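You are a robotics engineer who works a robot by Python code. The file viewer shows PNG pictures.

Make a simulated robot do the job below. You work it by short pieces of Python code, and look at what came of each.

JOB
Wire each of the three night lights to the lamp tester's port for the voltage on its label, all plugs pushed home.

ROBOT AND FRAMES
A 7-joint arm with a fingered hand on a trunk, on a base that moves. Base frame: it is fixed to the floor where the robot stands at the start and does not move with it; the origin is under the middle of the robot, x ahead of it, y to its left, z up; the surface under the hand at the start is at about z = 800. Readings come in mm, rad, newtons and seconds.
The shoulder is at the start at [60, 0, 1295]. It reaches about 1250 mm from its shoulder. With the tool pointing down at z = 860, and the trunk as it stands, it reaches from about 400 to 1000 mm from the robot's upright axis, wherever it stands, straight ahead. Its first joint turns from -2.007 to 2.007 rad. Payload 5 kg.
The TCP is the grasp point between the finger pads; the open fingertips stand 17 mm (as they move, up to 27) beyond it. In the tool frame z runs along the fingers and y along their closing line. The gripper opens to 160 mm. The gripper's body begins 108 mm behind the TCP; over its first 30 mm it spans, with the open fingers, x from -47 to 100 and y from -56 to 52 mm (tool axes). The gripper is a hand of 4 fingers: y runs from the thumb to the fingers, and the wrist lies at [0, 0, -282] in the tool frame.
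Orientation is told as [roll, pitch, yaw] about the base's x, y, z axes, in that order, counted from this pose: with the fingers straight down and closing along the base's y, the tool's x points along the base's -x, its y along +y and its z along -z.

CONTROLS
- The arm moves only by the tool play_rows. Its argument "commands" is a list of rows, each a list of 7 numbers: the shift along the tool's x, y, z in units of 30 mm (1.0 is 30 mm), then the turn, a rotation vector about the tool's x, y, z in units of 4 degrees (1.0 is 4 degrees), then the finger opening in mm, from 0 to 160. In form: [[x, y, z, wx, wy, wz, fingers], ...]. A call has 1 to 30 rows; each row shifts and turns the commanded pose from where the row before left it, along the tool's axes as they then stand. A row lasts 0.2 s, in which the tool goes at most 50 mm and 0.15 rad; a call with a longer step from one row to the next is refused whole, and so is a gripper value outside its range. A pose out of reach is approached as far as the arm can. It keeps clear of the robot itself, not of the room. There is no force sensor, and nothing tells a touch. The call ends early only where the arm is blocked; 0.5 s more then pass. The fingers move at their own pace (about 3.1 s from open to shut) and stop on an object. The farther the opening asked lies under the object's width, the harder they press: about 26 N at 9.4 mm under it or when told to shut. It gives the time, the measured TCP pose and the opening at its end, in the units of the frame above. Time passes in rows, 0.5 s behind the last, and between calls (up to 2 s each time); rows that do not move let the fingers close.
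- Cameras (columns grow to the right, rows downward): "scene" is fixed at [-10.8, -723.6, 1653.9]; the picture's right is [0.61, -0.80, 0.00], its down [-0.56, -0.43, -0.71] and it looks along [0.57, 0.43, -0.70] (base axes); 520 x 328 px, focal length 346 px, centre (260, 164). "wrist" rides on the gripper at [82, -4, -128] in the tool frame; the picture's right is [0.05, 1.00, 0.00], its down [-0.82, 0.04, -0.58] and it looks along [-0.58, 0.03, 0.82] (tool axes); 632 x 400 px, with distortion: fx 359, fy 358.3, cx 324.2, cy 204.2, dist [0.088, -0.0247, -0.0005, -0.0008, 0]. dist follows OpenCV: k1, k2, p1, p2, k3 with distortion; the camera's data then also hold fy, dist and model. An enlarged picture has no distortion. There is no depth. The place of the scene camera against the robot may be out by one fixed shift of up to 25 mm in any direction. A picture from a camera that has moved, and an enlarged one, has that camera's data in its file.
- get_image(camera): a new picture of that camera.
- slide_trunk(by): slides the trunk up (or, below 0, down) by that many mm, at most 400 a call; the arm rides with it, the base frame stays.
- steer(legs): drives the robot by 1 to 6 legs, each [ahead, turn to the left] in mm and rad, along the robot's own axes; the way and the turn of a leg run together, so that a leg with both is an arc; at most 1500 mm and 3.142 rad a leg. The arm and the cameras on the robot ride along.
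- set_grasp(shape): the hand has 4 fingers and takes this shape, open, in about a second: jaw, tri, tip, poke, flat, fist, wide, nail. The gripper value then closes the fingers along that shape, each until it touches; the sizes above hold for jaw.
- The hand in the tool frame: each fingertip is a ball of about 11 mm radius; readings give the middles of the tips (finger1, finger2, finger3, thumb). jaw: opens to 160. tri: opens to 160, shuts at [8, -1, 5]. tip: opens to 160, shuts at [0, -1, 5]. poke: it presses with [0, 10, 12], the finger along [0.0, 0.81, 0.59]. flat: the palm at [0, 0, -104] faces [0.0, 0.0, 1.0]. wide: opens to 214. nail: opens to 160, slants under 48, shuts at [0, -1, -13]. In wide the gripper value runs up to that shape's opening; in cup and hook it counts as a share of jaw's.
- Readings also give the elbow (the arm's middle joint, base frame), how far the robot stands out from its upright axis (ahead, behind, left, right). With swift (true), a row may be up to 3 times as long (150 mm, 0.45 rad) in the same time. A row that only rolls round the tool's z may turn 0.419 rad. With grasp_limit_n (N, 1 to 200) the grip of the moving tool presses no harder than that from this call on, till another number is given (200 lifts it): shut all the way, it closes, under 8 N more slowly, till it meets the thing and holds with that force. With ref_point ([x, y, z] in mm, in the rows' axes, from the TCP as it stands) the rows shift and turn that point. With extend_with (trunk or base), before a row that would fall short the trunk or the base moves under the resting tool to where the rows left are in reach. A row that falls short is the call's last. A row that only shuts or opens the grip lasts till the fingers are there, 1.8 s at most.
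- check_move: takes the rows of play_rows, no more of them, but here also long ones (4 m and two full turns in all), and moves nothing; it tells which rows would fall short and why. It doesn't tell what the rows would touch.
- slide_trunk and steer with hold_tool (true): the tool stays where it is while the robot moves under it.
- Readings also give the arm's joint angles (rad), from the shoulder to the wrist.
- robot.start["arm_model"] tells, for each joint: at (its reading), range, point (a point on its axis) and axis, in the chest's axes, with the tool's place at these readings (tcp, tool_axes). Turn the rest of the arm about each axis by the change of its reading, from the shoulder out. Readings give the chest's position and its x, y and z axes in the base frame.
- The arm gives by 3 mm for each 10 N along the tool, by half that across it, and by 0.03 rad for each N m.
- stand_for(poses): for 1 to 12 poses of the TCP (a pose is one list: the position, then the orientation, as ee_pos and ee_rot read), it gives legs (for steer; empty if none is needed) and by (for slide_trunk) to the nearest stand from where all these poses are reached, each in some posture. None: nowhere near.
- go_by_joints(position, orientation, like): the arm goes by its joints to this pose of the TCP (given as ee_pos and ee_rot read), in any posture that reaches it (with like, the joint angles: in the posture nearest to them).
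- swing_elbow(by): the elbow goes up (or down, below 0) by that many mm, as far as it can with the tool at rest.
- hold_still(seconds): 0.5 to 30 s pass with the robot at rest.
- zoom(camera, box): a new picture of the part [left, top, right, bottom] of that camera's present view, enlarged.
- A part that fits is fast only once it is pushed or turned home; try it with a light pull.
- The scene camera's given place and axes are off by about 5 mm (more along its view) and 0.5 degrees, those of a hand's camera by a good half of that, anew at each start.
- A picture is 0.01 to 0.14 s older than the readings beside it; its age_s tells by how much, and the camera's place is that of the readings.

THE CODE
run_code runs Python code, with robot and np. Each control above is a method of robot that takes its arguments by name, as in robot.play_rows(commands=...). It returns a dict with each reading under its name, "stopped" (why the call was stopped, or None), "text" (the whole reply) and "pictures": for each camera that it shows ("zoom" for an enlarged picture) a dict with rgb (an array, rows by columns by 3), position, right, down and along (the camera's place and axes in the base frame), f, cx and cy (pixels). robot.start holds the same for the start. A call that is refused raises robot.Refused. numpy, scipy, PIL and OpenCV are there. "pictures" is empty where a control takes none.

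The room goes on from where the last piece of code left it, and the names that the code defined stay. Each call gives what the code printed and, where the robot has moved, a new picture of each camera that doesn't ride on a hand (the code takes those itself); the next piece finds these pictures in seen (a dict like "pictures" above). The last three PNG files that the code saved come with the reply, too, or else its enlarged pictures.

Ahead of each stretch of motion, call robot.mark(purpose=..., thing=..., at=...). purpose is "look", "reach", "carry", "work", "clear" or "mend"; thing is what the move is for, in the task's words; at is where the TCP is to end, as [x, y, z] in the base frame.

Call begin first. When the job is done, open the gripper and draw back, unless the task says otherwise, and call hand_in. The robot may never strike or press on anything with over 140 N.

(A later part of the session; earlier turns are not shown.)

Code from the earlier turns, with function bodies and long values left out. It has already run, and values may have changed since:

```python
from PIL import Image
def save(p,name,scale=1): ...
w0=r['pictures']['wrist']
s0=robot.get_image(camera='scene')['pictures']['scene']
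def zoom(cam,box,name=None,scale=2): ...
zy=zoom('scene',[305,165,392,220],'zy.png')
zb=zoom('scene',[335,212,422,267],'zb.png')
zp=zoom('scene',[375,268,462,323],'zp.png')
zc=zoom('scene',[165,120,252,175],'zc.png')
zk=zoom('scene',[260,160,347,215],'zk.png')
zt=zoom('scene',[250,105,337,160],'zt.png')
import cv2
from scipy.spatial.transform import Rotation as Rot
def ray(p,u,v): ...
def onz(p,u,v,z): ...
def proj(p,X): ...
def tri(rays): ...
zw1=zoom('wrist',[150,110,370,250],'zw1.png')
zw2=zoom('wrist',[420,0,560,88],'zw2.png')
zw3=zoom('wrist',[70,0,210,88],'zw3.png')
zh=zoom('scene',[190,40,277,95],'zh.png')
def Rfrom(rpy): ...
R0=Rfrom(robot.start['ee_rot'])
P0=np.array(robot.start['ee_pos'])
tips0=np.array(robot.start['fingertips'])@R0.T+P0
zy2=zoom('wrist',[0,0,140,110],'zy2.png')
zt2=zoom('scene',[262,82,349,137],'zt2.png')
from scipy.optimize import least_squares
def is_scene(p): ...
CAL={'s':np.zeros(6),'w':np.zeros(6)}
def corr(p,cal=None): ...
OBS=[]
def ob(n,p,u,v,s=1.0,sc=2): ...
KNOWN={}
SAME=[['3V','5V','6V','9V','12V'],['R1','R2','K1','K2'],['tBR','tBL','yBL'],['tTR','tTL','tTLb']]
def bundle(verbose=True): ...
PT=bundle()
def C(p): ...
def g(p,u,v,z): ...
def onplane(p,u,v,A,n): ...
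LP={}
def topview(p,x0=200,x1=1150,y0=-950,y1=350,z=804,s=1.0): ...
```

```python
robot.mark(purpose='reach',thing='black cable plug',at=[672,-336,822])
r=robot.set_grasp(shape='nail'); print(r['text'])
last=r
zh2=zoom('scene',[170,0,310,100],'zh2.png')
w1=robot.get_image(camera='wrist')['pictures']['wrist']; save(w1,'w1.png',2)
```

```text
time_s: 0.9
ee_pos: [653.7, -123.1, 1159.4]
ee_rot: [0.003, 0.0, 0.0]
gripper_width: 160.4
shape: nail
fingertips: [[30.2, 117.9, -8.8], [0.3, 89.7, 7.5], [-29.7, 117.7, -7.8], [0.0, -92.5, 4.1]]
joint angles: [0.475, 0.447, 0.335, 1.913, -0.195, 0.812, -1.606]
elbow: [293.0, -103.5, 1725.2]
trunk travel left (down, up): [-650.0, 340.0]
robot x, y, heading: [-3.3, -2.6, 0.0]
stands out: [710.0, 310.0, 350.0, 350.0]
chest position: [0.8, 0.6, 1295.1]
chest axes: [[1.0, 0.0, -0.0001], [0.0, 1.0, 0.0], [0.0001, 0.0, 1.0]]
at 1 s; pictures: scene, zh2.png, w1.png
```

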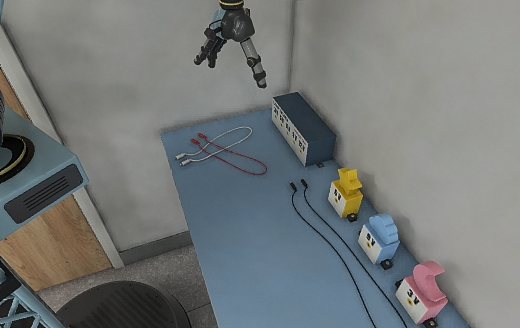

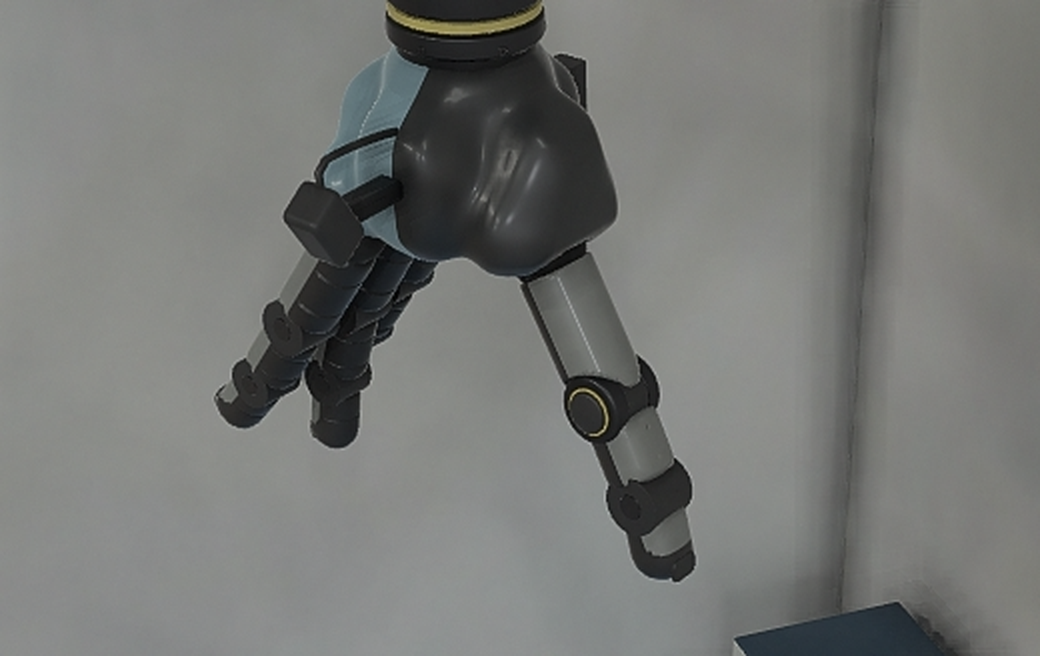

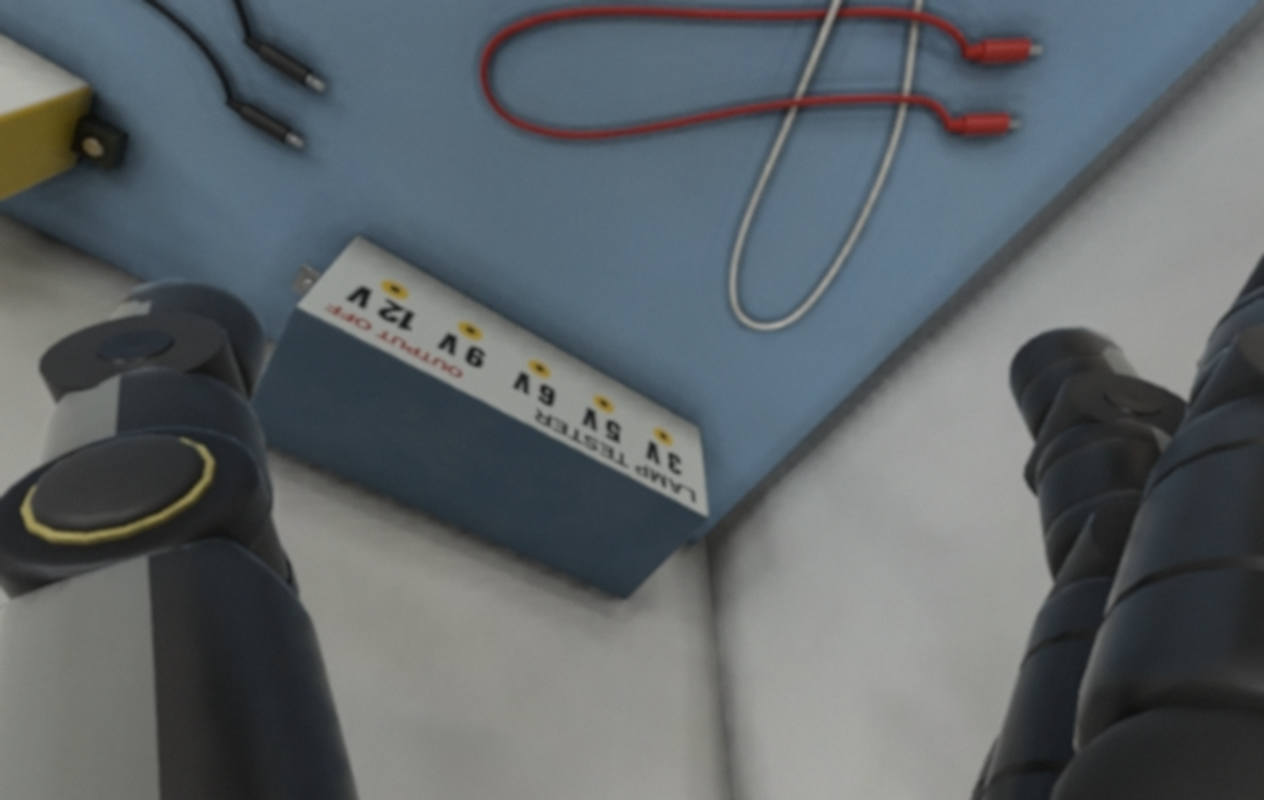

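```python
np.set_printoptions(precision=2,suppress=True,linewidth=160)
for nm,a in [('K1',[(450,523),(487,462),(637,636),(670,566),(718,640),(388,458)]),('K2',[(538,262),(575,197),(730,384),(765,312),(814,390),(472,190)])]:
    Q=[g(zw3,*p,807.6) for p in a]; ax=(Q[4]-Q[5]);L=np.linalg.norm(ax);ax/=L
    print(nm,'L',L,[(round((q-Q[5])@ax,1),round(np.cross(ax,q-Q[5])[2],1)) for q in Q])
Q=[g(zw2,*p,807.6) for p in [(628,282),(650,187),(828,283),(850,188),(904,234),(556,243)]]; ax=(Q[4]-Q[5]);L=np.linalg.norm(ax);ax/=L
print('R2',L,[(round((q-Q[5])@ax,1),round(np.cross(ax,q-Q[5])[2],1)) for q in Q])
D=np.diag([-1.,1,-1])
def GR(yaw,tilt,roll=0): return Rot.from_euler('ZXY',[yaw,roll,-tilt],degrees=True).as_matrix()@D
def rpy(R): return Rot.from_matrix(R@D).as_euler('xyz')
CMD={'P':P0.copy(),'R':Rfrom([0,0,0]),'g':160.}
def torows(poses,P=None,R=None):
    P=CMD['P'] if P is None else P; R=CMD['R'] if R is None else R
    rows=[]
    for p,r_,gr in poses:
        d=R.T@(p-P)/30; w=Rot.from_matrix(R.T@r_).as_rotvec()/np.radians(4)
        rows.append([float(x) for x in (*d,*w,gr)]); P,R=p,r_
    return rows
def chk(poses):
    try: print(robot.check_move(commands=torows(poses))['text'])
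    except robot.Refused as e: print('refused',e)
A=np.array
for nm,p,R in [('K2',[669,-341,812],GR(60,25,4)),('K1',[703,-361,812],GR(60,20,4)),('R1',[682,84,812],GR(95,25,4)),('WB',[545,28,812],GR(166,25,4)),
               ('3V',[890,-83,844],GR(-31,25,35)),('pink',[479,-764,842],GR(-31,25,25))]:
    print('---',nm); chk([(A(p,float),R,20)])
```

```text
K1 L 46.00039582597981 [(np.float64(9.5), np.float64(-4.2)), (np.float64(11.7), np.float64(6.8)), (np.float64(36.1), np.float64(-5.6)), (np.float64(37.2), np.float64(6.5)), (np.float64(46.0), np.float64(0.0)), (np.float64(0.0), np.float64(0.0))]
K2 L 46.12173237621831 [(np.float64(9.8), np.float64(-4.1)), (np.float64(11.7), np.float64(6.5)), (np.float64(36.2), np.float64(-5.4)), (np.float64(37.3), np.float64(6.1)), (np.float64(46.1), np.float64(0.0)), (np.float64(0.0), np.float64(0.0))]
R2 46.207444073676974 [(np.float64(10.7), np.float64(-5.0)), (np.float64(10.9), np.float64(6.5)), (np.float64(37.7), np.float64(-5.8)), (np.float64(37.5), np.float64(5.8)), (np.float64(46.2), np.float64(0.0)), (np.float64(0.0), np.float64(-0.0))]
--- K2
every row is in reach
fingertips at the last pose, as now bent (base frame): [[552.0, -308.0, 816.0], [593.0, -293.0, 812.0], [581.0, -262.0, 841.0], [751.0, -385.0, 802.0]]
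--- K1
every row is in reach
fingertips at the last pose, as now bent (base frame): [[586.0, -329.0, 819.0], [627.0, -313.0, 812.0], [616.0, -281.0, 839.0], [785.0, -406.0, 802.0]]
--- R1
every row is in reach
fingertips at the last pose, as now bent (base frame): [[568.0, 43.0, 816.0], [593.0, 80.0, 813.0], [565.0, 98.0, 842.0], [775.0, 94.0, 803.0]]
--- WB
would fall short: row 1 (row 1: the arm would meet the robot's body; short by 68.0 mm and 0.506 rad; another posture of the arm reaches the last pose; with extend_with the robot looks for a place from which the rows are in reach)
fingertips at the last pose, as now bent (base frame): [[548.0, -94.0, 816.0], [521.0, -58.0, 812.0], [495.0, -79.0, 841.0], [567.0, 119.0, 802.0]]
--- 3V
every row is in reach
fingertips at the last pose, as now bent (base frame): [[916.0, 18.0, 909.0], [933.0, -18.0, 891.0], [955.0, -22.0, 929.0], [854.0, -147.0, 788.0]]
--- pink
every row is in reach
fingertips at the last pose, as now bent (base frame): [[510.0, -654.0, 887.0], [526.0, -693.0, 874.0], [551.0, -692.0, 910.0], [439.0, -835.0, 799.0]]
at 1 s; pictures: scene
```

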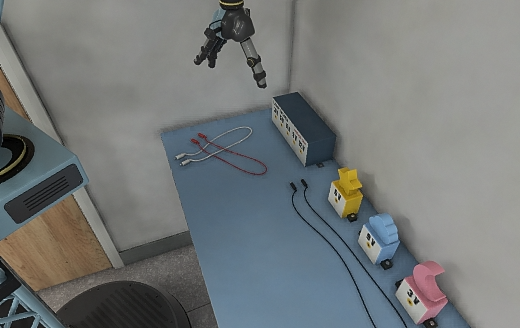

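```python
from scipy.spatial.transform import RotationSpline, Slerp
from scipy.interpolate import CubicSpline, PchipInterpolator
def path(wps,vmax=42,wmax=0.13,nmin=2,ease=True):
    """wps: list of (P,R,grip); smooth path from the commanded pose through them"""
    Ps=[CMD['P']]+[A(w[0],float) for w in wps]; Rs=[CMD['R']]+[w[1] for w in wps]; gs=[CMD['g']]+[w[2] for w in wps]
    d=[max(np.linalg.norm(Ps[i+1]-Ps[i])/vmax,Rot.from_matrix(Rs[i].T@Rs[i+1]).magnitude()/wmax,1e-3) for i in range(len(wps))]
    t=np.r_[0,np.cumsum(d)]
    fp=PchipInterpolator(t,A(Ps)) if len(wps)>1 else (lambda s: Ps[0]+np.outer(A(s)/t[-1],Ps[1]-Ps[0]))
    fr=Slerp(t,Rot.from_matrix(Rs))
    n=max(nmin,int(np.ceil(t[-1])))
    while True:
        w=np.ones(n)
        if ease and n>=4: w[0]=w[-1]=0.35; w[1]=w[-2]=0.75
        s=np.clip(np.cumsum(w)/w.sum()*t[-1],0,t[-1])
        P=fp(s); R=fr(s).as_matrix()
        PP=np.vstack([Ps[0],P]); RR=Rot.from_matrix(np.concatenate([[Rs[0]],R]))
        if np.linalg.norm(np.diff(PP,axis=0),axis=1).max()<=min(49,vmax*1.15) and (RR[:-1].inv()*RR[1:]).magnitude().max()<=min(0.148,wmax*1.12): break
        n+=1
    G=[gs[min(int(np.searchsorted(t,x-1e-9)),len(gs)-1)] for x in s]
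    return [(P[i],R[i],G[i]) for i in range(n)]
def play(poses,**kw):
    global last
    for i in range(0,len(poses),30):
        ch=poses[i:i+30]
        r=robot.play_rows(commands=torows(ch),**kw); last=r
        CMD.update(P=A(ch[-1][0],float),R=ch[-1][1],g=ch[-1][2])
        if r['stopped']: print('STOPPED',r['stopped'],r['text']); break
    Pm=A(r['ee_pos']);Rm=Rfrom(r['ee_rot'])
    print('t',r['time_s'],'pos',Pm,'err',Pm-CMD['P'],'rot err deg',np.degrees(Rot.from_matrix(Rm@CMD['R'].T).as_rotvec()),'grip',r['gripper_width'])
    print('tips',r['fingertips'],'q',r['joint angles'],'elbow',r['elbow'],'chest',r['chest position'])
    return r
def wrist(name=None):
    p=robot.get_image(camera='wrist')['pictures']['wrist']
    if name: save(p,name,2)
    return p
def unit(v): v=A(v,float); return v/np.linalg.norm(v)
axK2=unit((PT['K2']-PT['K2e'])*[1,1,0]); yawK2=np.degrees(np.arctan2(axK2[1],axK2[0])); print(yawK2)
gK2=PT['K2e']+axK2*17
Rg=GR(yawK2,25,4)
hov=gK2+[0,0,55]-axK2*10
ps=path([(hov,Rg,24)])
print(len(ps)); chk(ps)
robot.mark(purpose='reach',thing='black cable plug',at=[float(x) for x in gK2])
r=play(ps)
w2=wrist('w2.png')
c=proj(C(s0),hov+[0,0,30]); zs2=zoom('scene',[int(c[0]-50),int(c[1]-35),int(c[0]+50),int(c[1]+30)],'zs2.png')
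```

```text
59.6141544850063
10
every row is in reach
fingertips at the last pose, as now bent (base frame): [[548.0, -315.0, 867.0], [590.0, -300.0, 863.0], [577.0, -269.0, 892.0], [747.0, -394.0, 853.0]]
t 3.4 pos [ 665.8 -348.3  862.2] err [ 0.97  0.61 -1.06] rot err deg [ 0.25  0.09 -0.01] grip 39.4
tips [[29.9, 125.9, -14.7], [-0.1, 23.2, -11.3], [-30.1, 125.6, -15.4], [-0.4, -33.8, -13.8]] q [1.183, 1.258, 0.754, 1.548, -0.478, 0.728, -3.012] elbow [269.4, -437.2, 1417.5] chest [0.7, 0.4, 1295.6]
at 4 s; pictures: scene, w2.png, zs2.png
```

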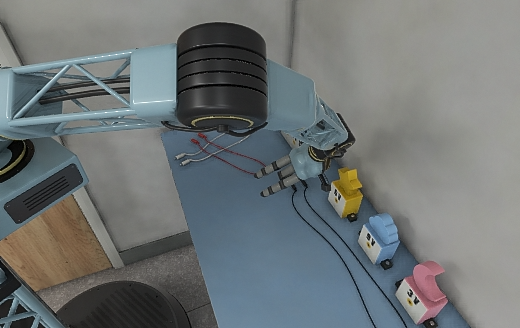

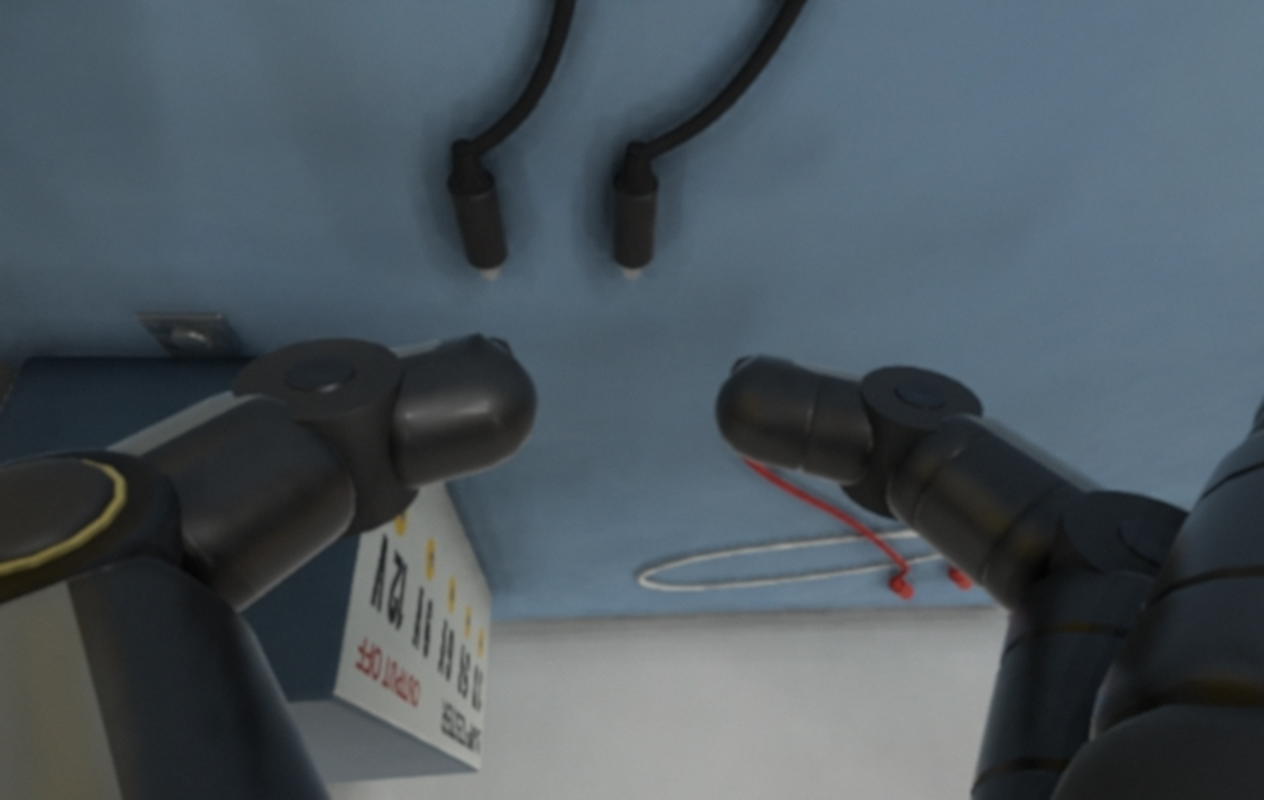

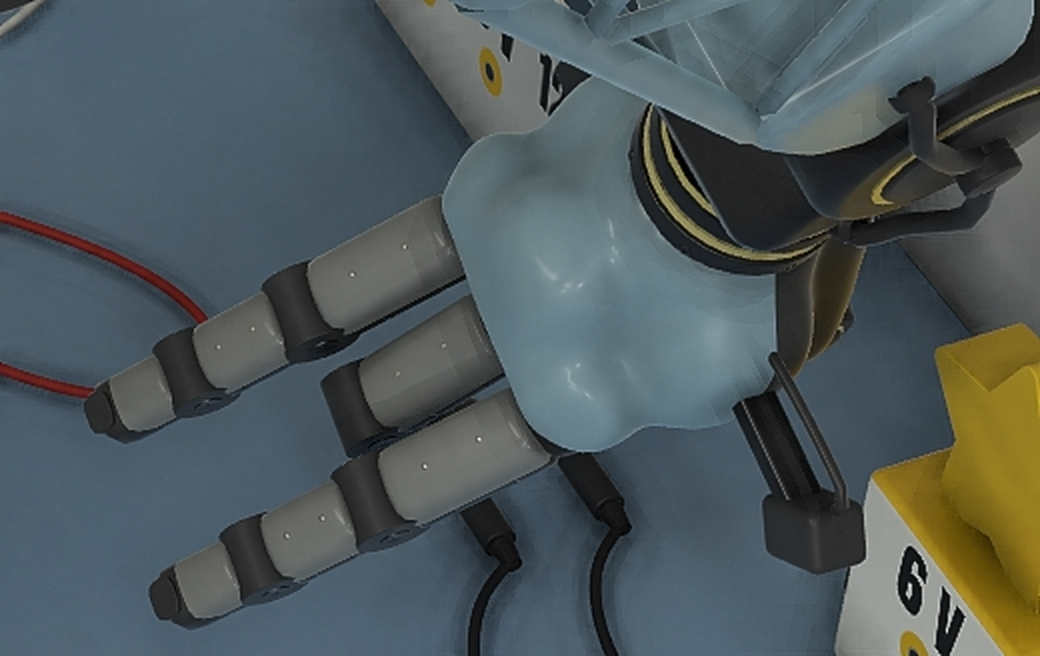

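```python
r=robot.get_image(camera='wrist'); print(r['text']); w3=r['pictures']['wrist']
zf=zoom('wrist',[170,130,450,280],'zf.png')
zk2=zoom('wrist',[200,55,360,155],'zk2.png')
zwall=zoom('wrist',[150,240,400,400],'zwall.png')
```

```text
taken
at 4 s; pictures: zf.png, zk2.png, zwall.png
```

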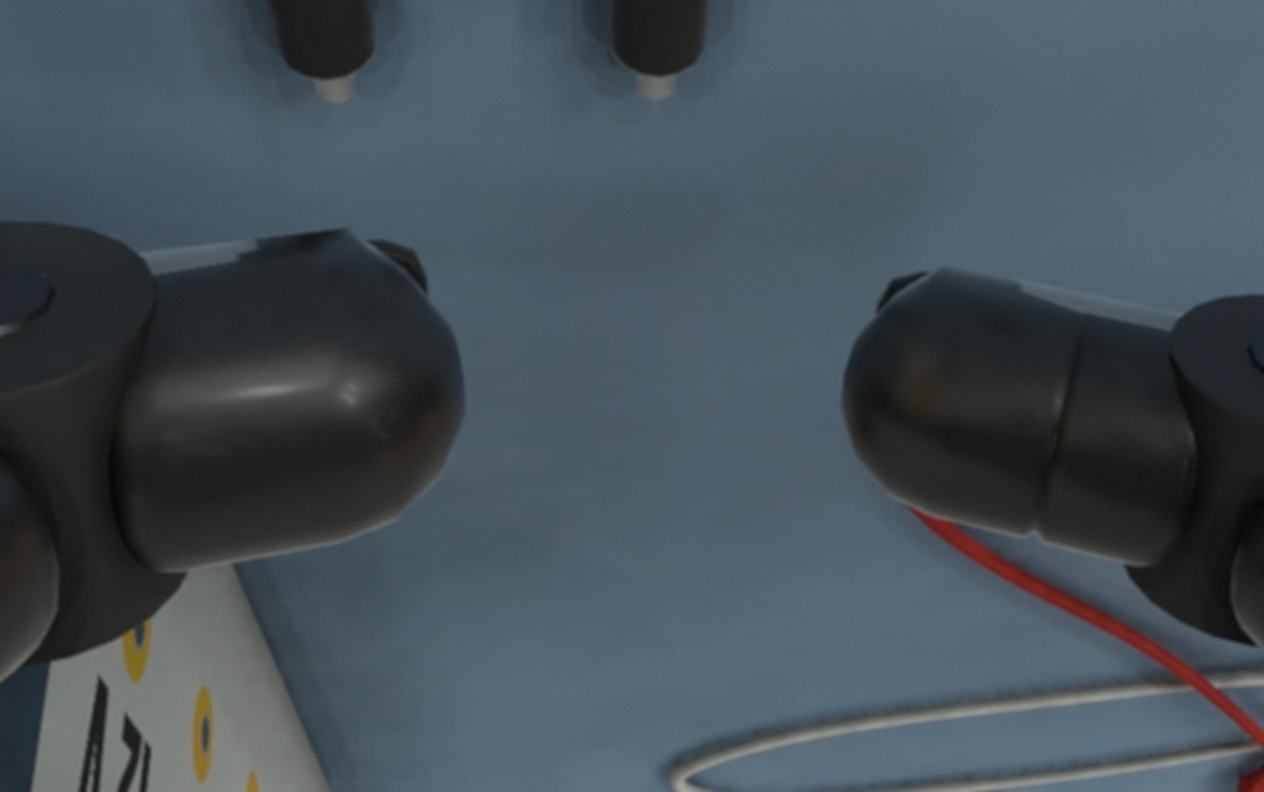

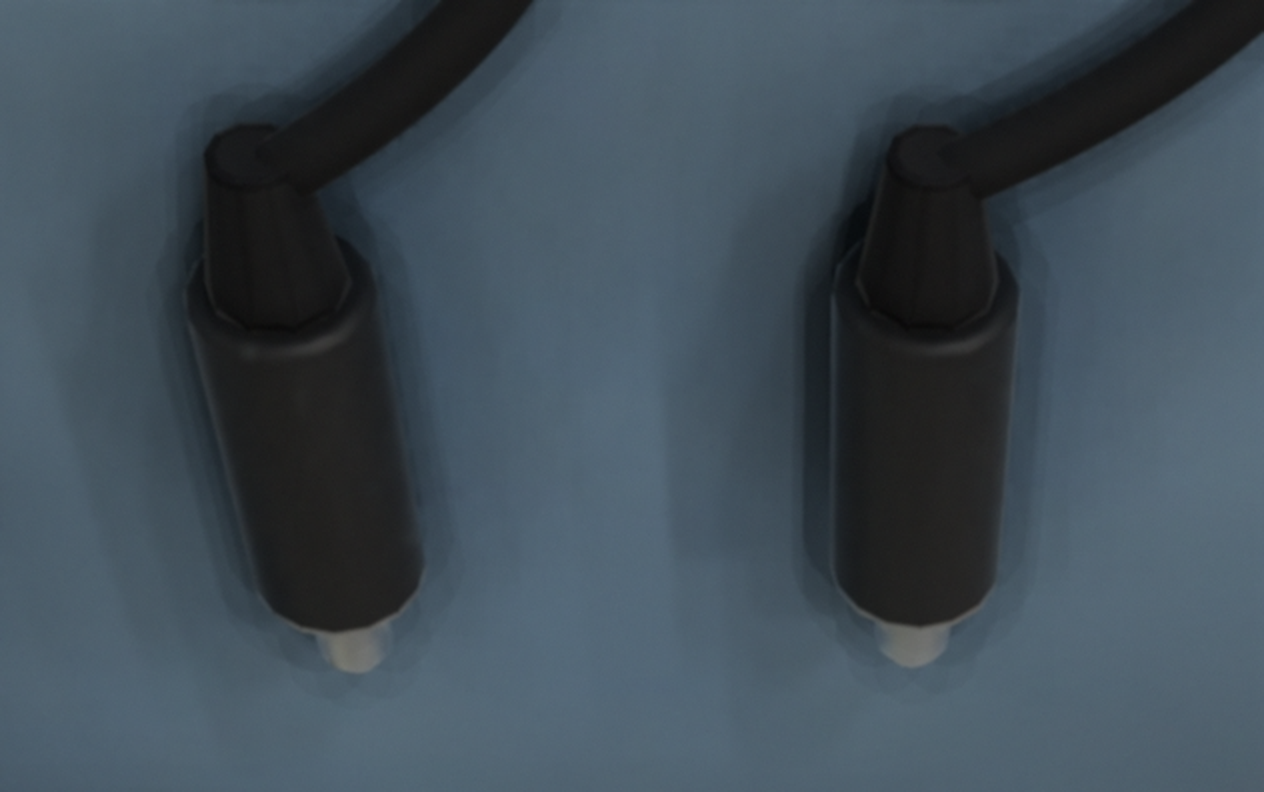

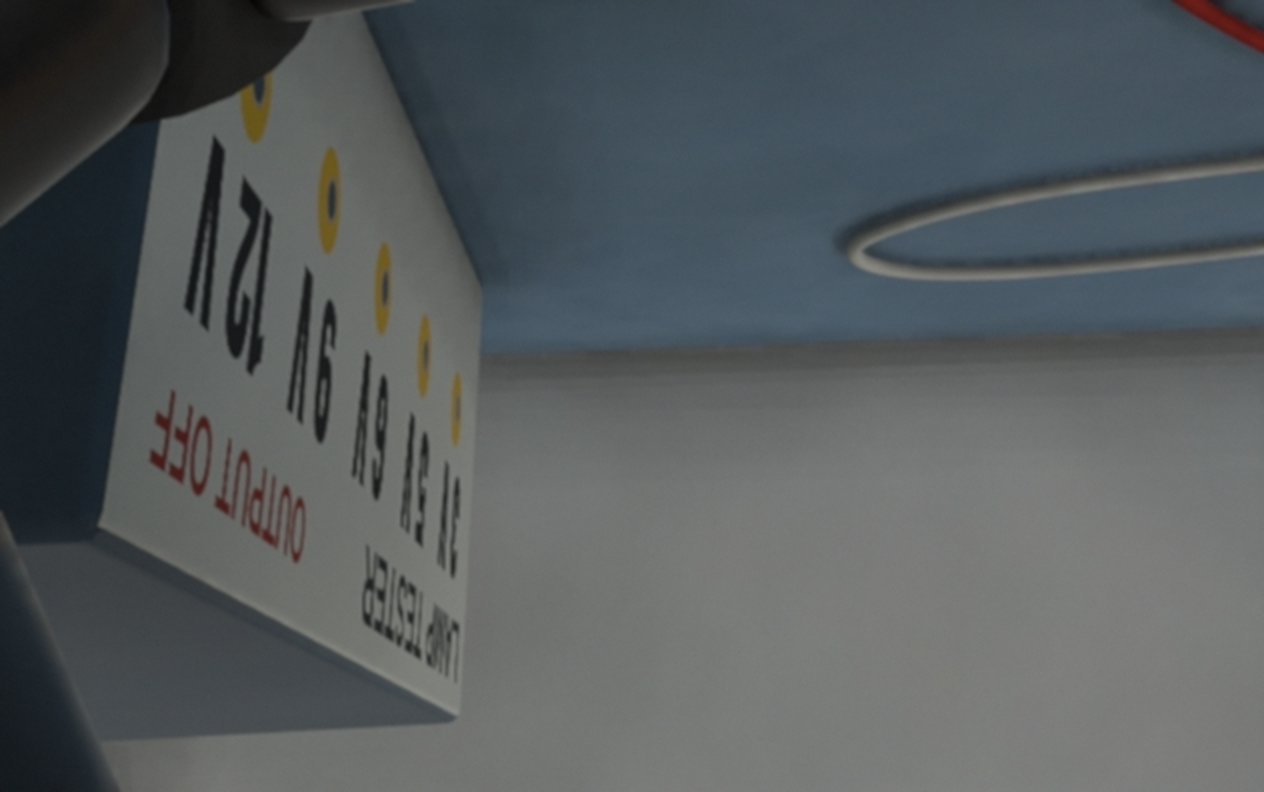

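```python
r=robot.hold_still(seconds=0.5); print(r['text']); last=r
zf2=zoom('wrist',[170,130,450,280],'zf2.png')
ob('9V',zwall,329,200,1);ob('6V',zwall,382,288,1);ob('5V',zwall,424,355,1);ob('3V',zwall,457,409,1)
ob('tTR',zwall,99,526,1.5);ob('tTL',zwall,459,716,1.5);ob('tBL',zwall,483,287,2)
print(proj(C(zk2),[PT[k] for k in ('K1','K1e','K2','K2e')])*2)
print(proj(C(zwall),[PT[k] for k in ('9V','6V','5V','3V','tTR','tTL','tBL')])*2)
```

```text
time_s: 4.0
ee_pos: [666.0, -348.4, 862.7]
ee_rot: [0.078, -0.437, 1.002]
gripper_width: 25.6
shape: nail
fingertips: [[29.9, 123.2, -13.5], [-0.1, 20.2, -12.4], [-30.5, 123.3, -13.8], [0.1, -26.7, -15.8]]
joint angles: [1.182, 1.255, 0.754, 1.552, -0.476, 0.724, -3.009]
elbow: [270.3, -437.0, 1424.0]
trunk travel left (down, up): [-650.0, 340.0]
robot x, y, heading: [-3.3, -2.6, 0.0]
stands out: [743.0, 310.0, 350.0, 545.0]
chest position: [0.8, 0.3, 1295.4]
chest axes: [[1.0, -0.0001, -0.0001], [0.0001, 1.0, 0.0002], [0.0001, -0.0002, 1.0]]
[[357.62 682.93]
 [255.73 224.58]
 [915.45 676.34]
 [937.8  221.34]]
[[336.18 218.31]
 [390.45 302.59]
 [431.99 367.93]
 [464.47 418.91]
 [106.48 555.98]
 [465.52 724.52]
 [487.24 296.7 ]]
at 4 s; pictures: scene, zf2.png
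```

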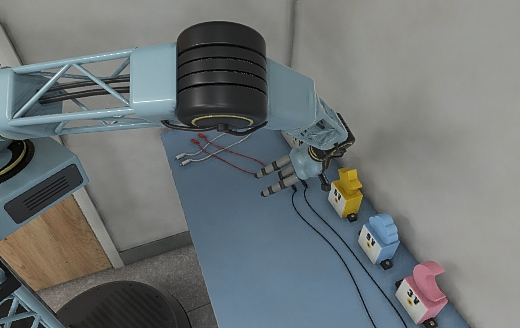

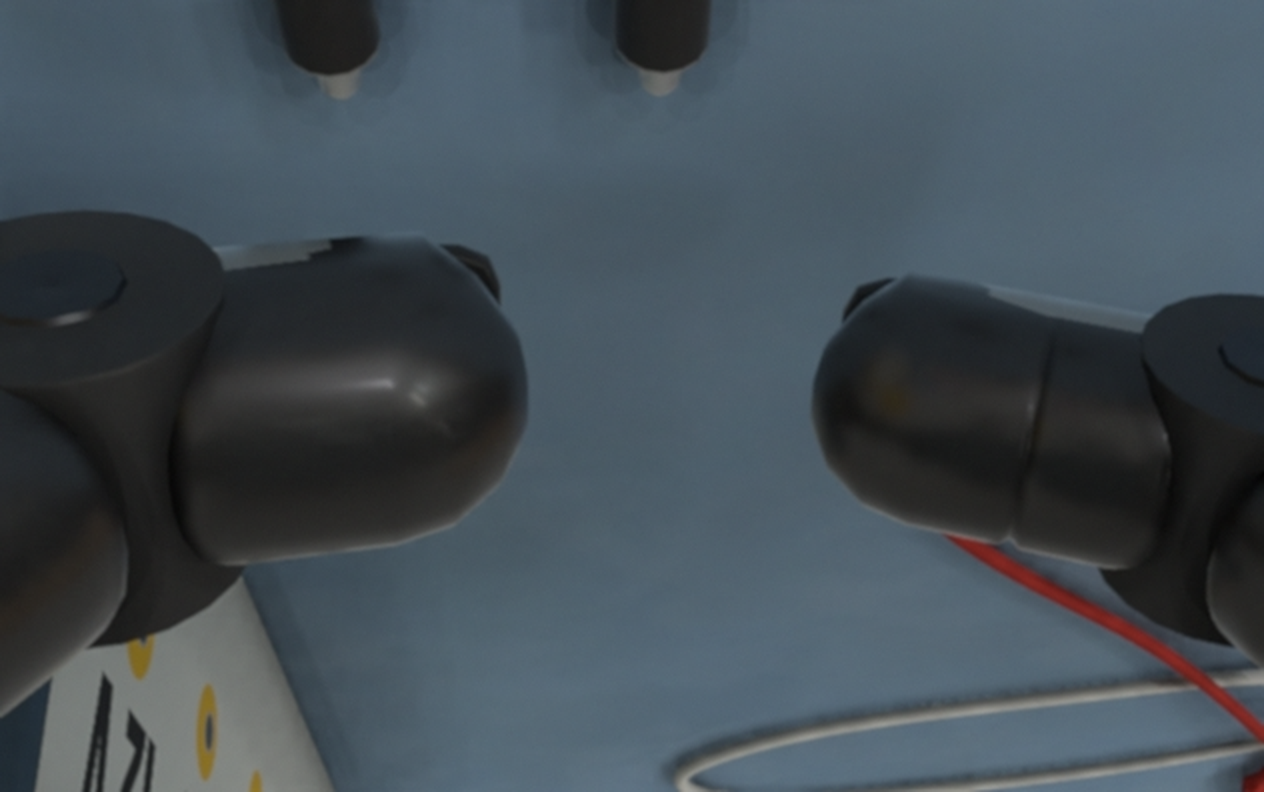

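```python
zk3=zoom('wrist',[200,55,360,155]); zwall3=zoom('wrist',[150,240,400,400])
r=robot.set_grasp(shape='tip'); print(r['text']); CMD['g']=160.
Rg=GR(yawK2,28,4)
hov2=gK2+[0,0,32]-axK2*5
ps=path([(hov2,Rg,22)],vmax=2.2,nmin=12)
print(len(ps))
r=play(ps+[ps[-1]]*2)
zf3=zoom('wrist',[170,100,450,280],'zf3.png'); save(zwall3,'zwall3.png',2); save(zk3,'zk3.png',2)
```

```text
time_s: 4.9
ee_pos: [665.4, -348.8, 863.3]
ee_rot: [0.078, -0.437, 1.002]
gripper_width: 158.6
shape: tip
fingertips: [[29.5, 120.5, -11.4], [-0.3, 88.7, 7.5], [-29.6, 121.3, -11.9], [0.0, -89.3, 4.6]]
joint angles: [1.182, 1.255, 0.754, 1.552, -0.476, 0.724, -3.009]
elbow: [270.3, -437.0, 1424.0]
trunk travel left (down, up): [-650.0, 340.0]
robot x, y, heading: [-3.3, -2.6, 0.0]
stands out: [764.0, 310.0, 350.0, 545.0]
chest position: [0.8, 0.3, 1295.4]
chest axes: [[1.0, 0.0, -0.0001], [0.0, 1.0, 0.0002], [0.0001, -0.0002, 1.0]]
12
t 8.2 pos [ 668.3 -345.6  840.5] err [ 0.94 -1.    0.24] rot err deg [-0.01  0.13  0.26] grip 22.1
tips [[29.8, 117.8, -10.1], [-0.4, 12.4, 3.2], [-29.6, 117.8, -9.5], [-0.7, -21.9, 2.7]] q [1.29, 1.422, 0.948, 1.518, -0.744, 0.81, -2.878] elbow [230.9, -470.2, 1344.1] chest [0.9, 0.3, 1294.7]
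at 8 s; pictures: scene, zf3.png, zwall3.png, zk3.png
```

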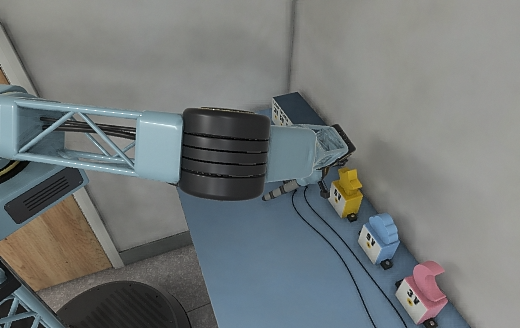

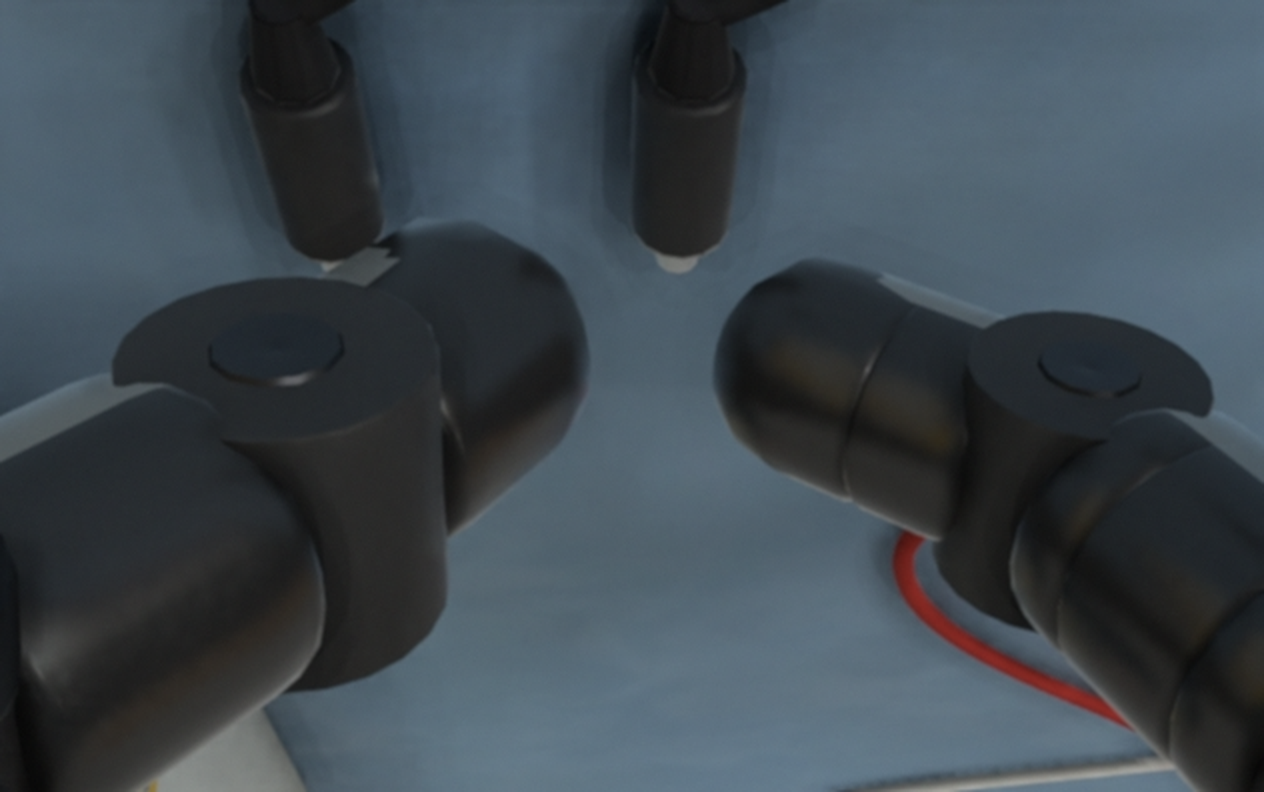

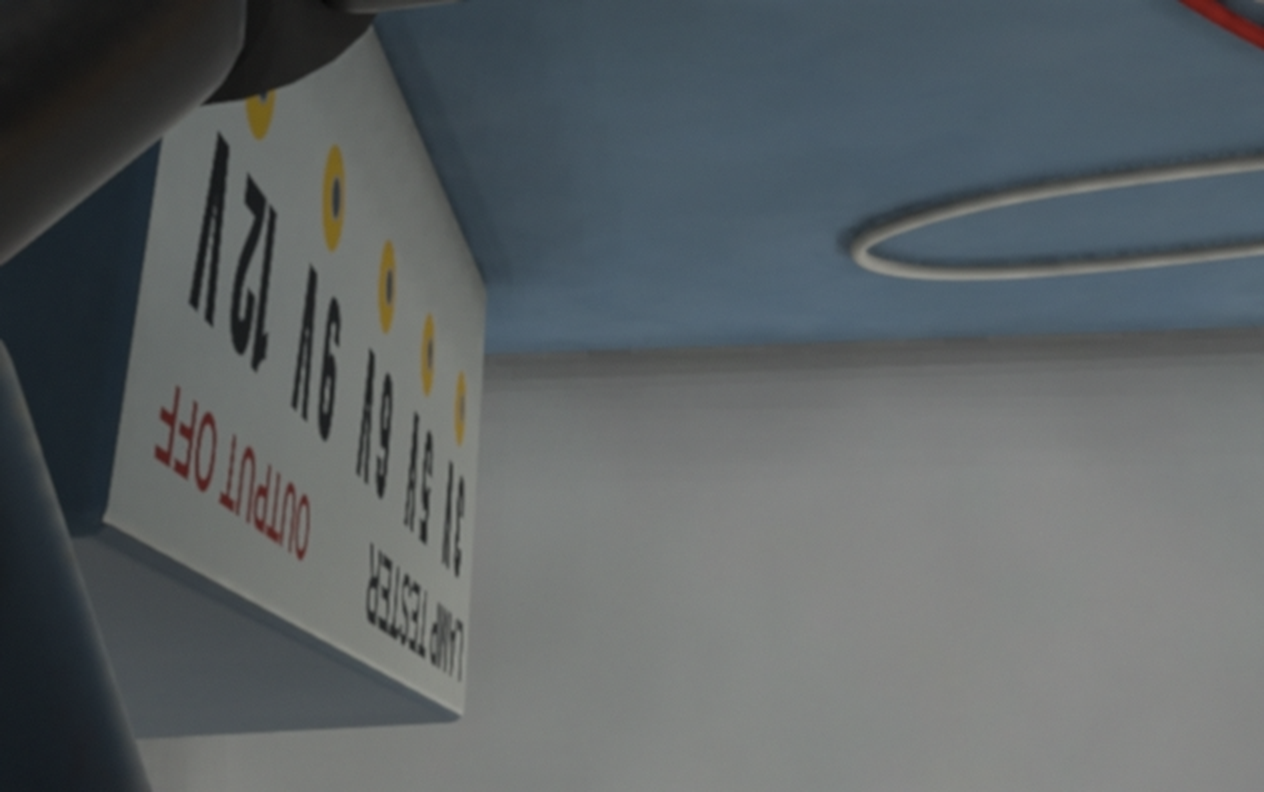

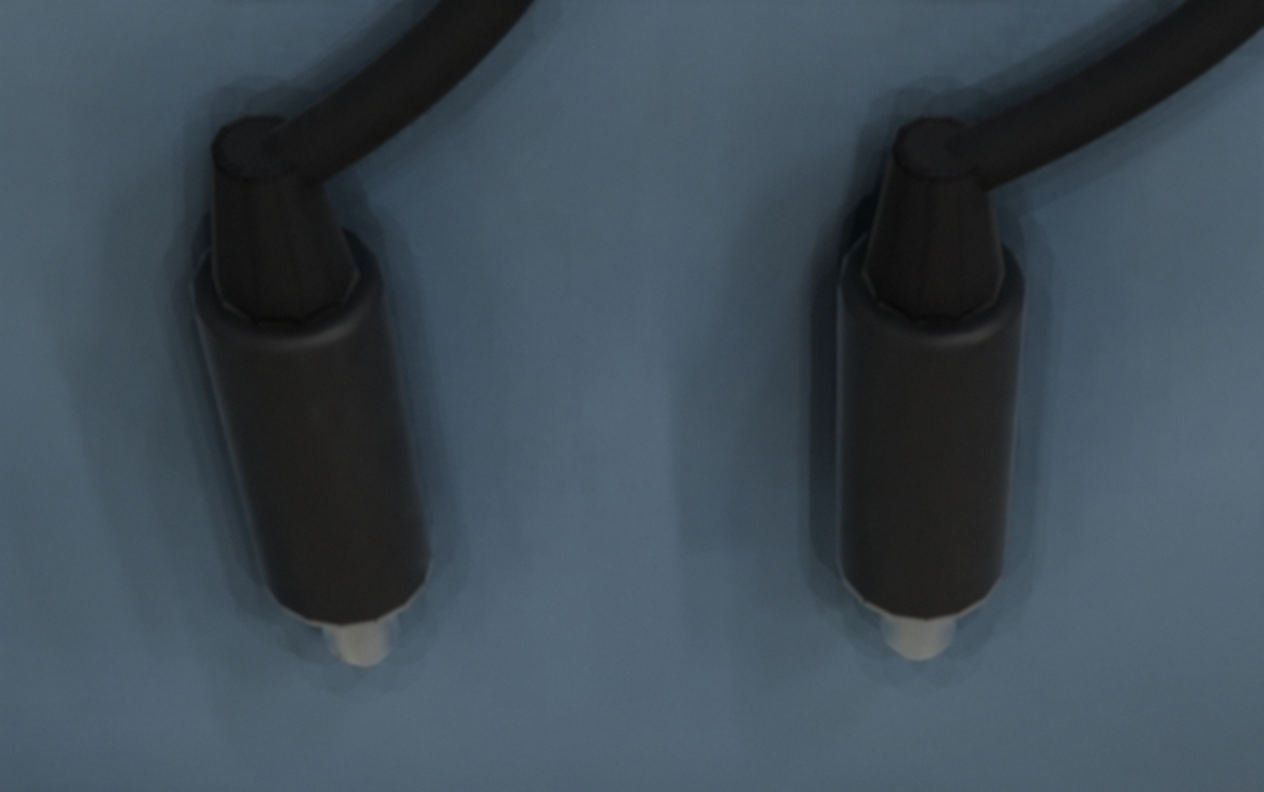

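```python
OBS[:]=[o for o in OBS if o[1] is not zwall]
ob('9V',zwall3,333.5,197,1);ob('6V',zwall3,387,286,1);ob('5V',zwall3,428,354,1);ob('3V',zwall3,461,408,1)
ob('tTR',zwall3,104,521,2);ob('tTL',zwall3,464,715,2);ob('tBL',zwall3,487,288,3)
# tail ends (centre of the end disc) and pin ends of the black plugs
ob('K1t',zk3,252,147,1.5);ob('K2t',zk3,932,147,1.5)
ob('K1t',zw3,395,457,2);ob('K2t',zw3,479,189,2)
ob('K1t',zk,567,328,1.5);ob('K2t',zk,437,371,1.5)
ob('K1',zk3,361,640,4);ob('K2',zk3,918,632,4)
SAME[1]+=['K1t','K2t']
VD={}
def vkey(p): return tuple(np.round(p['position'],1))
def corr(p,cal=None,vd=None):
    cal=cal or CAL; vd=VD if vd is None else vd
    d=cal['s'] if is_scene(p) else cal['w']+vd.get(vkey(p),0)
    Cm=np.stack([p['right'],p['down'],p['along']],1)
    q={k:v for k,v in p.items()}
    q['position']=np.array(p['position'])+Cm@d[:3]
    q['right'],q['down'],q['along']=(Cm@Rot.from_rotvec(d[3:]).as_matrix()).T
    return q
def bundle(verbose=True,show=None):
    names=sorted({o[0] for o in OBS if o[0] not in KNOWN and sum(q[0]==o[0] for q in OBS)>1})
    views=sorted({vkey(o[1]) for o in OBS if not is_scene(o[1])}); nv=len(views)
    X0=[tri([ray(corr(o[1]),o[2],o[3]) for o in OBS if o[0]==n])[0] for n in names]
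    def res(x,det=False):
        cal={'s':x[:6],'w':x[6:12]}; vd=dict(zip(views,x[12:12+6*nv].reshape(-1,6))); P=dict(zip(names,x[12+6*nv:].reshape(-1,3))); P.update(KNOWN)
        r=[]; cache={}; dd=[]
        for n,p,u,v,s in OBS:
            if n not in P: continue
            if id(p) not in cache: cache[id(p)]=corr(p,cal,vd)
            e=proj(cache[id(p)],P[n])-[u,v]; r+=list(e/s); dd.append((n,e))
        r+=list(x[:3]/15)+list(x[3:6]/0.009)+list(x[6:9]/3)+list(x[9:12]/0.005)
        for d in vd.values(): r+=list(d[:3]/0.6)+list(d[3:]/0.002)
        for g_ in SAME:
            zz=np.array([P[n][2] for n in g_ if n in P]); r+=list((zz-zz.mean())/0.4)
        return (P,dd,vd) if det else np.array(r)
    x0=np.r_[CAL['s'],CAL['w'],np.ravel([VD.get(v,np.zeros(6)) for v in views]),np.ravel(X0)]
    s=least_squares(res,x0,x_scale=np.r_[([1]*3+[.001]*3)*(2+nv),np.ones(3*len(names))],max_nfev=15)
    CAL['s']=s.x[:6];CAL['w']=s.x[6:12]
    P,dd,vd=res(s.x,True); VD.update(vd)
    if verbose:
        print('cost',s.cost,'s',CAL['s'][:3],np.degrees(CAL['s'][3:]),'w',CAL['w'][:3],np.degrees(CAL['w'][3:]))
        for v in views: print(' view',A(v),vd[v][:3],np.degrees(vd[v][3:]))
        for n in P:
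            if show is None or n in show: print(n,P[n],[e.round(1).tolist() for m,e in dd if m==n])
    return P
PT=bundle()
zf4=zoom('wrist',[170,90,450,270],'zf4.png')
```

```text
cost 10.519781649254632 s [-8.28 -2.69  3.91] [0.63 0.23 0.04] w [-1.48 -0.78  1.17] [ 0.08  0.4  -0.19]
 view [ 572.6 -127.1 1287.8] [-0.24 -0.05  0.19] [-0.02  0.02 -0.01]
 view [ 610.5 -462.8  943.6] [ 0.18  0.02 -0.14] [ 0.04  0.04 -0.02]
12V [ 798.62 -282.8   841.05] [[0.1, 0.1], [0.1, -0.0]]
3V [912.34 -94.24 841.04] [[0.2, -0.3], [0.0, -0.1], [0.2, -0.3]]
5V [ 883.99 -141.39  841.  ] [[0.1, 0.1], [0.0, 0.2], [0.3, -0.0]]
6V [ 855.51 -188.64  840.95] [[0.0, -0.1], [-0.1, 0.0], [0.2, 0.0]]
9V [ 827.13 -235.75  840.97] [[0.0, 0.4], [0.1, 0.1], [-0.1, 0.4]]
K1 [ 718.38 -338.57  805.42] [[-0.2, 0.3], [0.4, -0.0], [-1.0, -1.7]]
K1e [ 697.37 -375.25  805.26] [[0.2, -0.1], [0.1, -0.1]]
K1t [ 696.87 -376.12  805.2 ] [[-0.1, 0.1], [-0.0, -0.7], [0.1, -0.3]]
K2 [ 683.75 -318.67  805.33] [[-0.2, -0.1], [0.2, -0.1], [-1.0, -1.0]]
K2e [ 662.47 -355.35  805.29] [[0.7, -0.4], [0.2, -0.3]]
K2t [ 662.25 -356.24  805.17] [[0.3, -0.0], [-0.2, 0.5], [0.8, -0.8]]
R1 [680.11 112.38 805.25] [[-0.3, -0.2], [-0.1, -0.0]]
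R1e [683.53  69.97 804.25] [[0.0, 0.0], [0.0, -0.0]]
R2 [639.4  109.61 805.2 ] [[0.3, -1.1], [-0.1, -0.3]]
R2e [643.08  67.22 804.31] [[0.8, 0.1], [0.3, -0.1]]
screw [ 817.48 -356.31  803.39] [[-0.9, 0.8], [-0.5, 1.0]]
tBL [932.74 -62.23 800.44] [[-0.2, -1.0], [-0.4, -0.6], [-1.2, -0.5]]
tBR [ 779.79 -316.03  800.56] [[-0.1, 0.3], [0.0, 0.2]]
tTL [931.95 -62.63 907.44] [[-0.1, 0.3], [0.1, 0.2], [-0.6, -0.5]]
tTLb [1026.05 -117.75  907.31] [[-0.3, -0.0], [-0.4, 0.3]]
tTR [ 779.3  -315.93  907.32] [[0.2, 0.2], [0.2, -0.1], [-0.1, 0.6]]
yBL [ 696.07 -454.72  800.56] [[0.1, 0.6], [0.2, 0.1]]
yTL [ 695.84 -454.6   881.63] [[0.2, -0.2], [0.1, -0.2]]
tip0 [ 623.7   -33.08 1152.57] [[-0.0, 0.3], [-1.7, 1.1]]
tip1 [ 653.4   -33.38 1152.17] [[-0.9, 2.2], [-1.2, -1.6]]
tip2 [ 684.    -33.38 1152.47] [[-0.6, 0.1], [-1.1, -0.0]]
tip3 [ 653.6  -215.09 1154.92] [[-0.6, -2.9], [-1.6, -0.3]]
at 8 s; pictures: zf4.png
```

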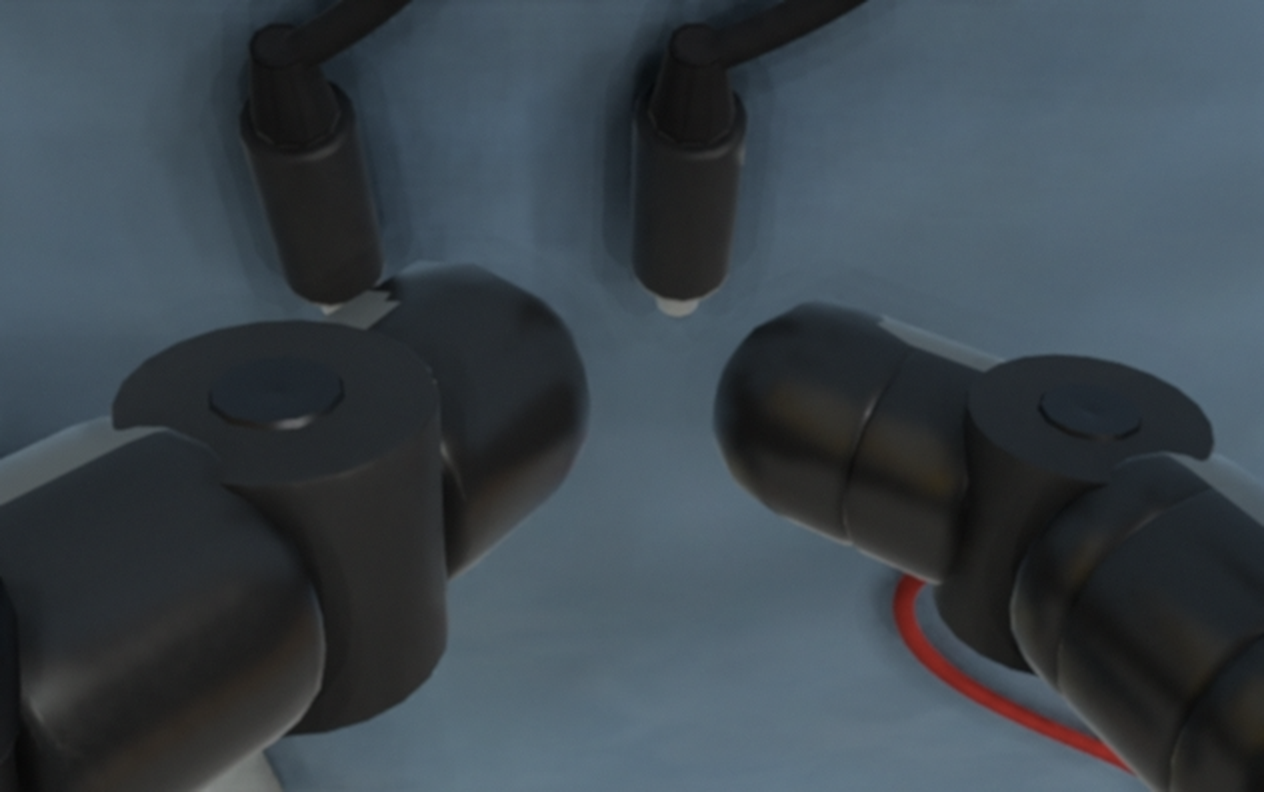

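```python
def tipsW(r): return A(r['fingertips'])@Rfrom(r['ee_rot']).T+A(r['ee_pos'])
print(proj(C(zf4),tipsW(last)[[1,3]])*2, proj(C(zf4),[PT['K1t'],PT['K2t']])*2)
ob('K1t',zf4,276,44,1.2);ob('K2t',zf4,695,44,1.2)
PT=bundle(show=['K1','K2','K1t','K2t','3V'])
print(proj(C(zf4),tipsW(last)[[1,3]])*2)
PIN=A([0,-3.7,3.])   # middle of the gap between the tips, tool frame
axK2=unit((PT['K2']-PT['K2t'])*[1,1,0]); yawK2=np.degrees(np.arctan2(axK2[1],axK2[0])); print(yawK2)
Rg=GR(yawK2,21,0)
c=PT['K2t']+axK2*18; c[2]=811.3
Pg=c-Rg@PIN+Rg[:,1]*0.5
print(Pg)
ps=path([(Pg+[0,0,14],Rg,28),(Pg,Rg,28)],vmax=6,wmax=0.05)
print(len(ps))
r=play(ps)
print(tipsW(r))
zf5=zoom('wrist',[210,120,410,250],'zf5.png')
```

```text
[[818.16 414.94]
 [458.56 403.22]] [[259.74  44.68]
 [677.84  43.7 ]]
cost 12.010351702810269 s [-8.08 -3.09  4.11] [0.61 0.2  0.07] w [-1.67 -0.65  1.04] [ 0.1   0.39 -0.16]
 view [ 572.6 -127.1 1287.8] [-0.16 -0.09  0.21] [ 0.    0.04 -0.01]
 view [ 610.5 -462.8  943.6] [ 0.73  0.02 -0.17] [0.02 0.09 0.01]
 view [ 610.6 -462.3  915.3] [-0.64  0.05  0.  ] [-0.   -0.06 -0.02]
3V [911.76 -94.34 841.15] [[0.2, -0.3], [0.0, -0.2], [0.1, -0.3]]
K1 [ 717.84 -338.48  805.64] [[-0.2, 0.2], [0.4, -0.0], [-1.0, -1.6]]
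K1t [ 696.33 -376.03  805.41] [[-0.1, -0.0], [-0.1, -0.7], [0.1, -0.3], [-0.0, 0.2]]
K2 [ 683.23 -318.58  805.56] [[-0.3, -0.2], [0.2, -0.1], [-1.0, -1.1]]
K2t [ 661.71 -356.11  805.43] [[0.7, 0.0], [-0.2, 0.4], [0.8, -0.8], [-0.5, -0.1]]
[[828.75 413.73]
 [469.59 402.05]]
60.16360186559185
[ 666.49 -339.34  814.1 ]
7
t 10.1 pos [ 669.  -339.2  818.9] err [2.51 0.14 4.8 ] rot err deg [-0.19 -0.51 -0.04] grip 29.1
tips [[30.5, 121.2, -12.6], [-0.5, 23.5, 7.1], [-30.0, 123.9, -12.8], [0.1, -26.0, 3.6]] q [1.222, 1.353, 0.845, 1.597, -0.853, 0.656, -2.763] elbow [258.4, -452.4, 1374.7] chest [0.4, 0.8, 1294.0]
[[ 547.47 -307.44  818.55]
 [ 650.18 -324.91  812.24]
 [ 573.03 -257.1   840.48]
 [ 692.17 -351.12  815.75]]
at 10 s; pictures: scene, zf5.png
```

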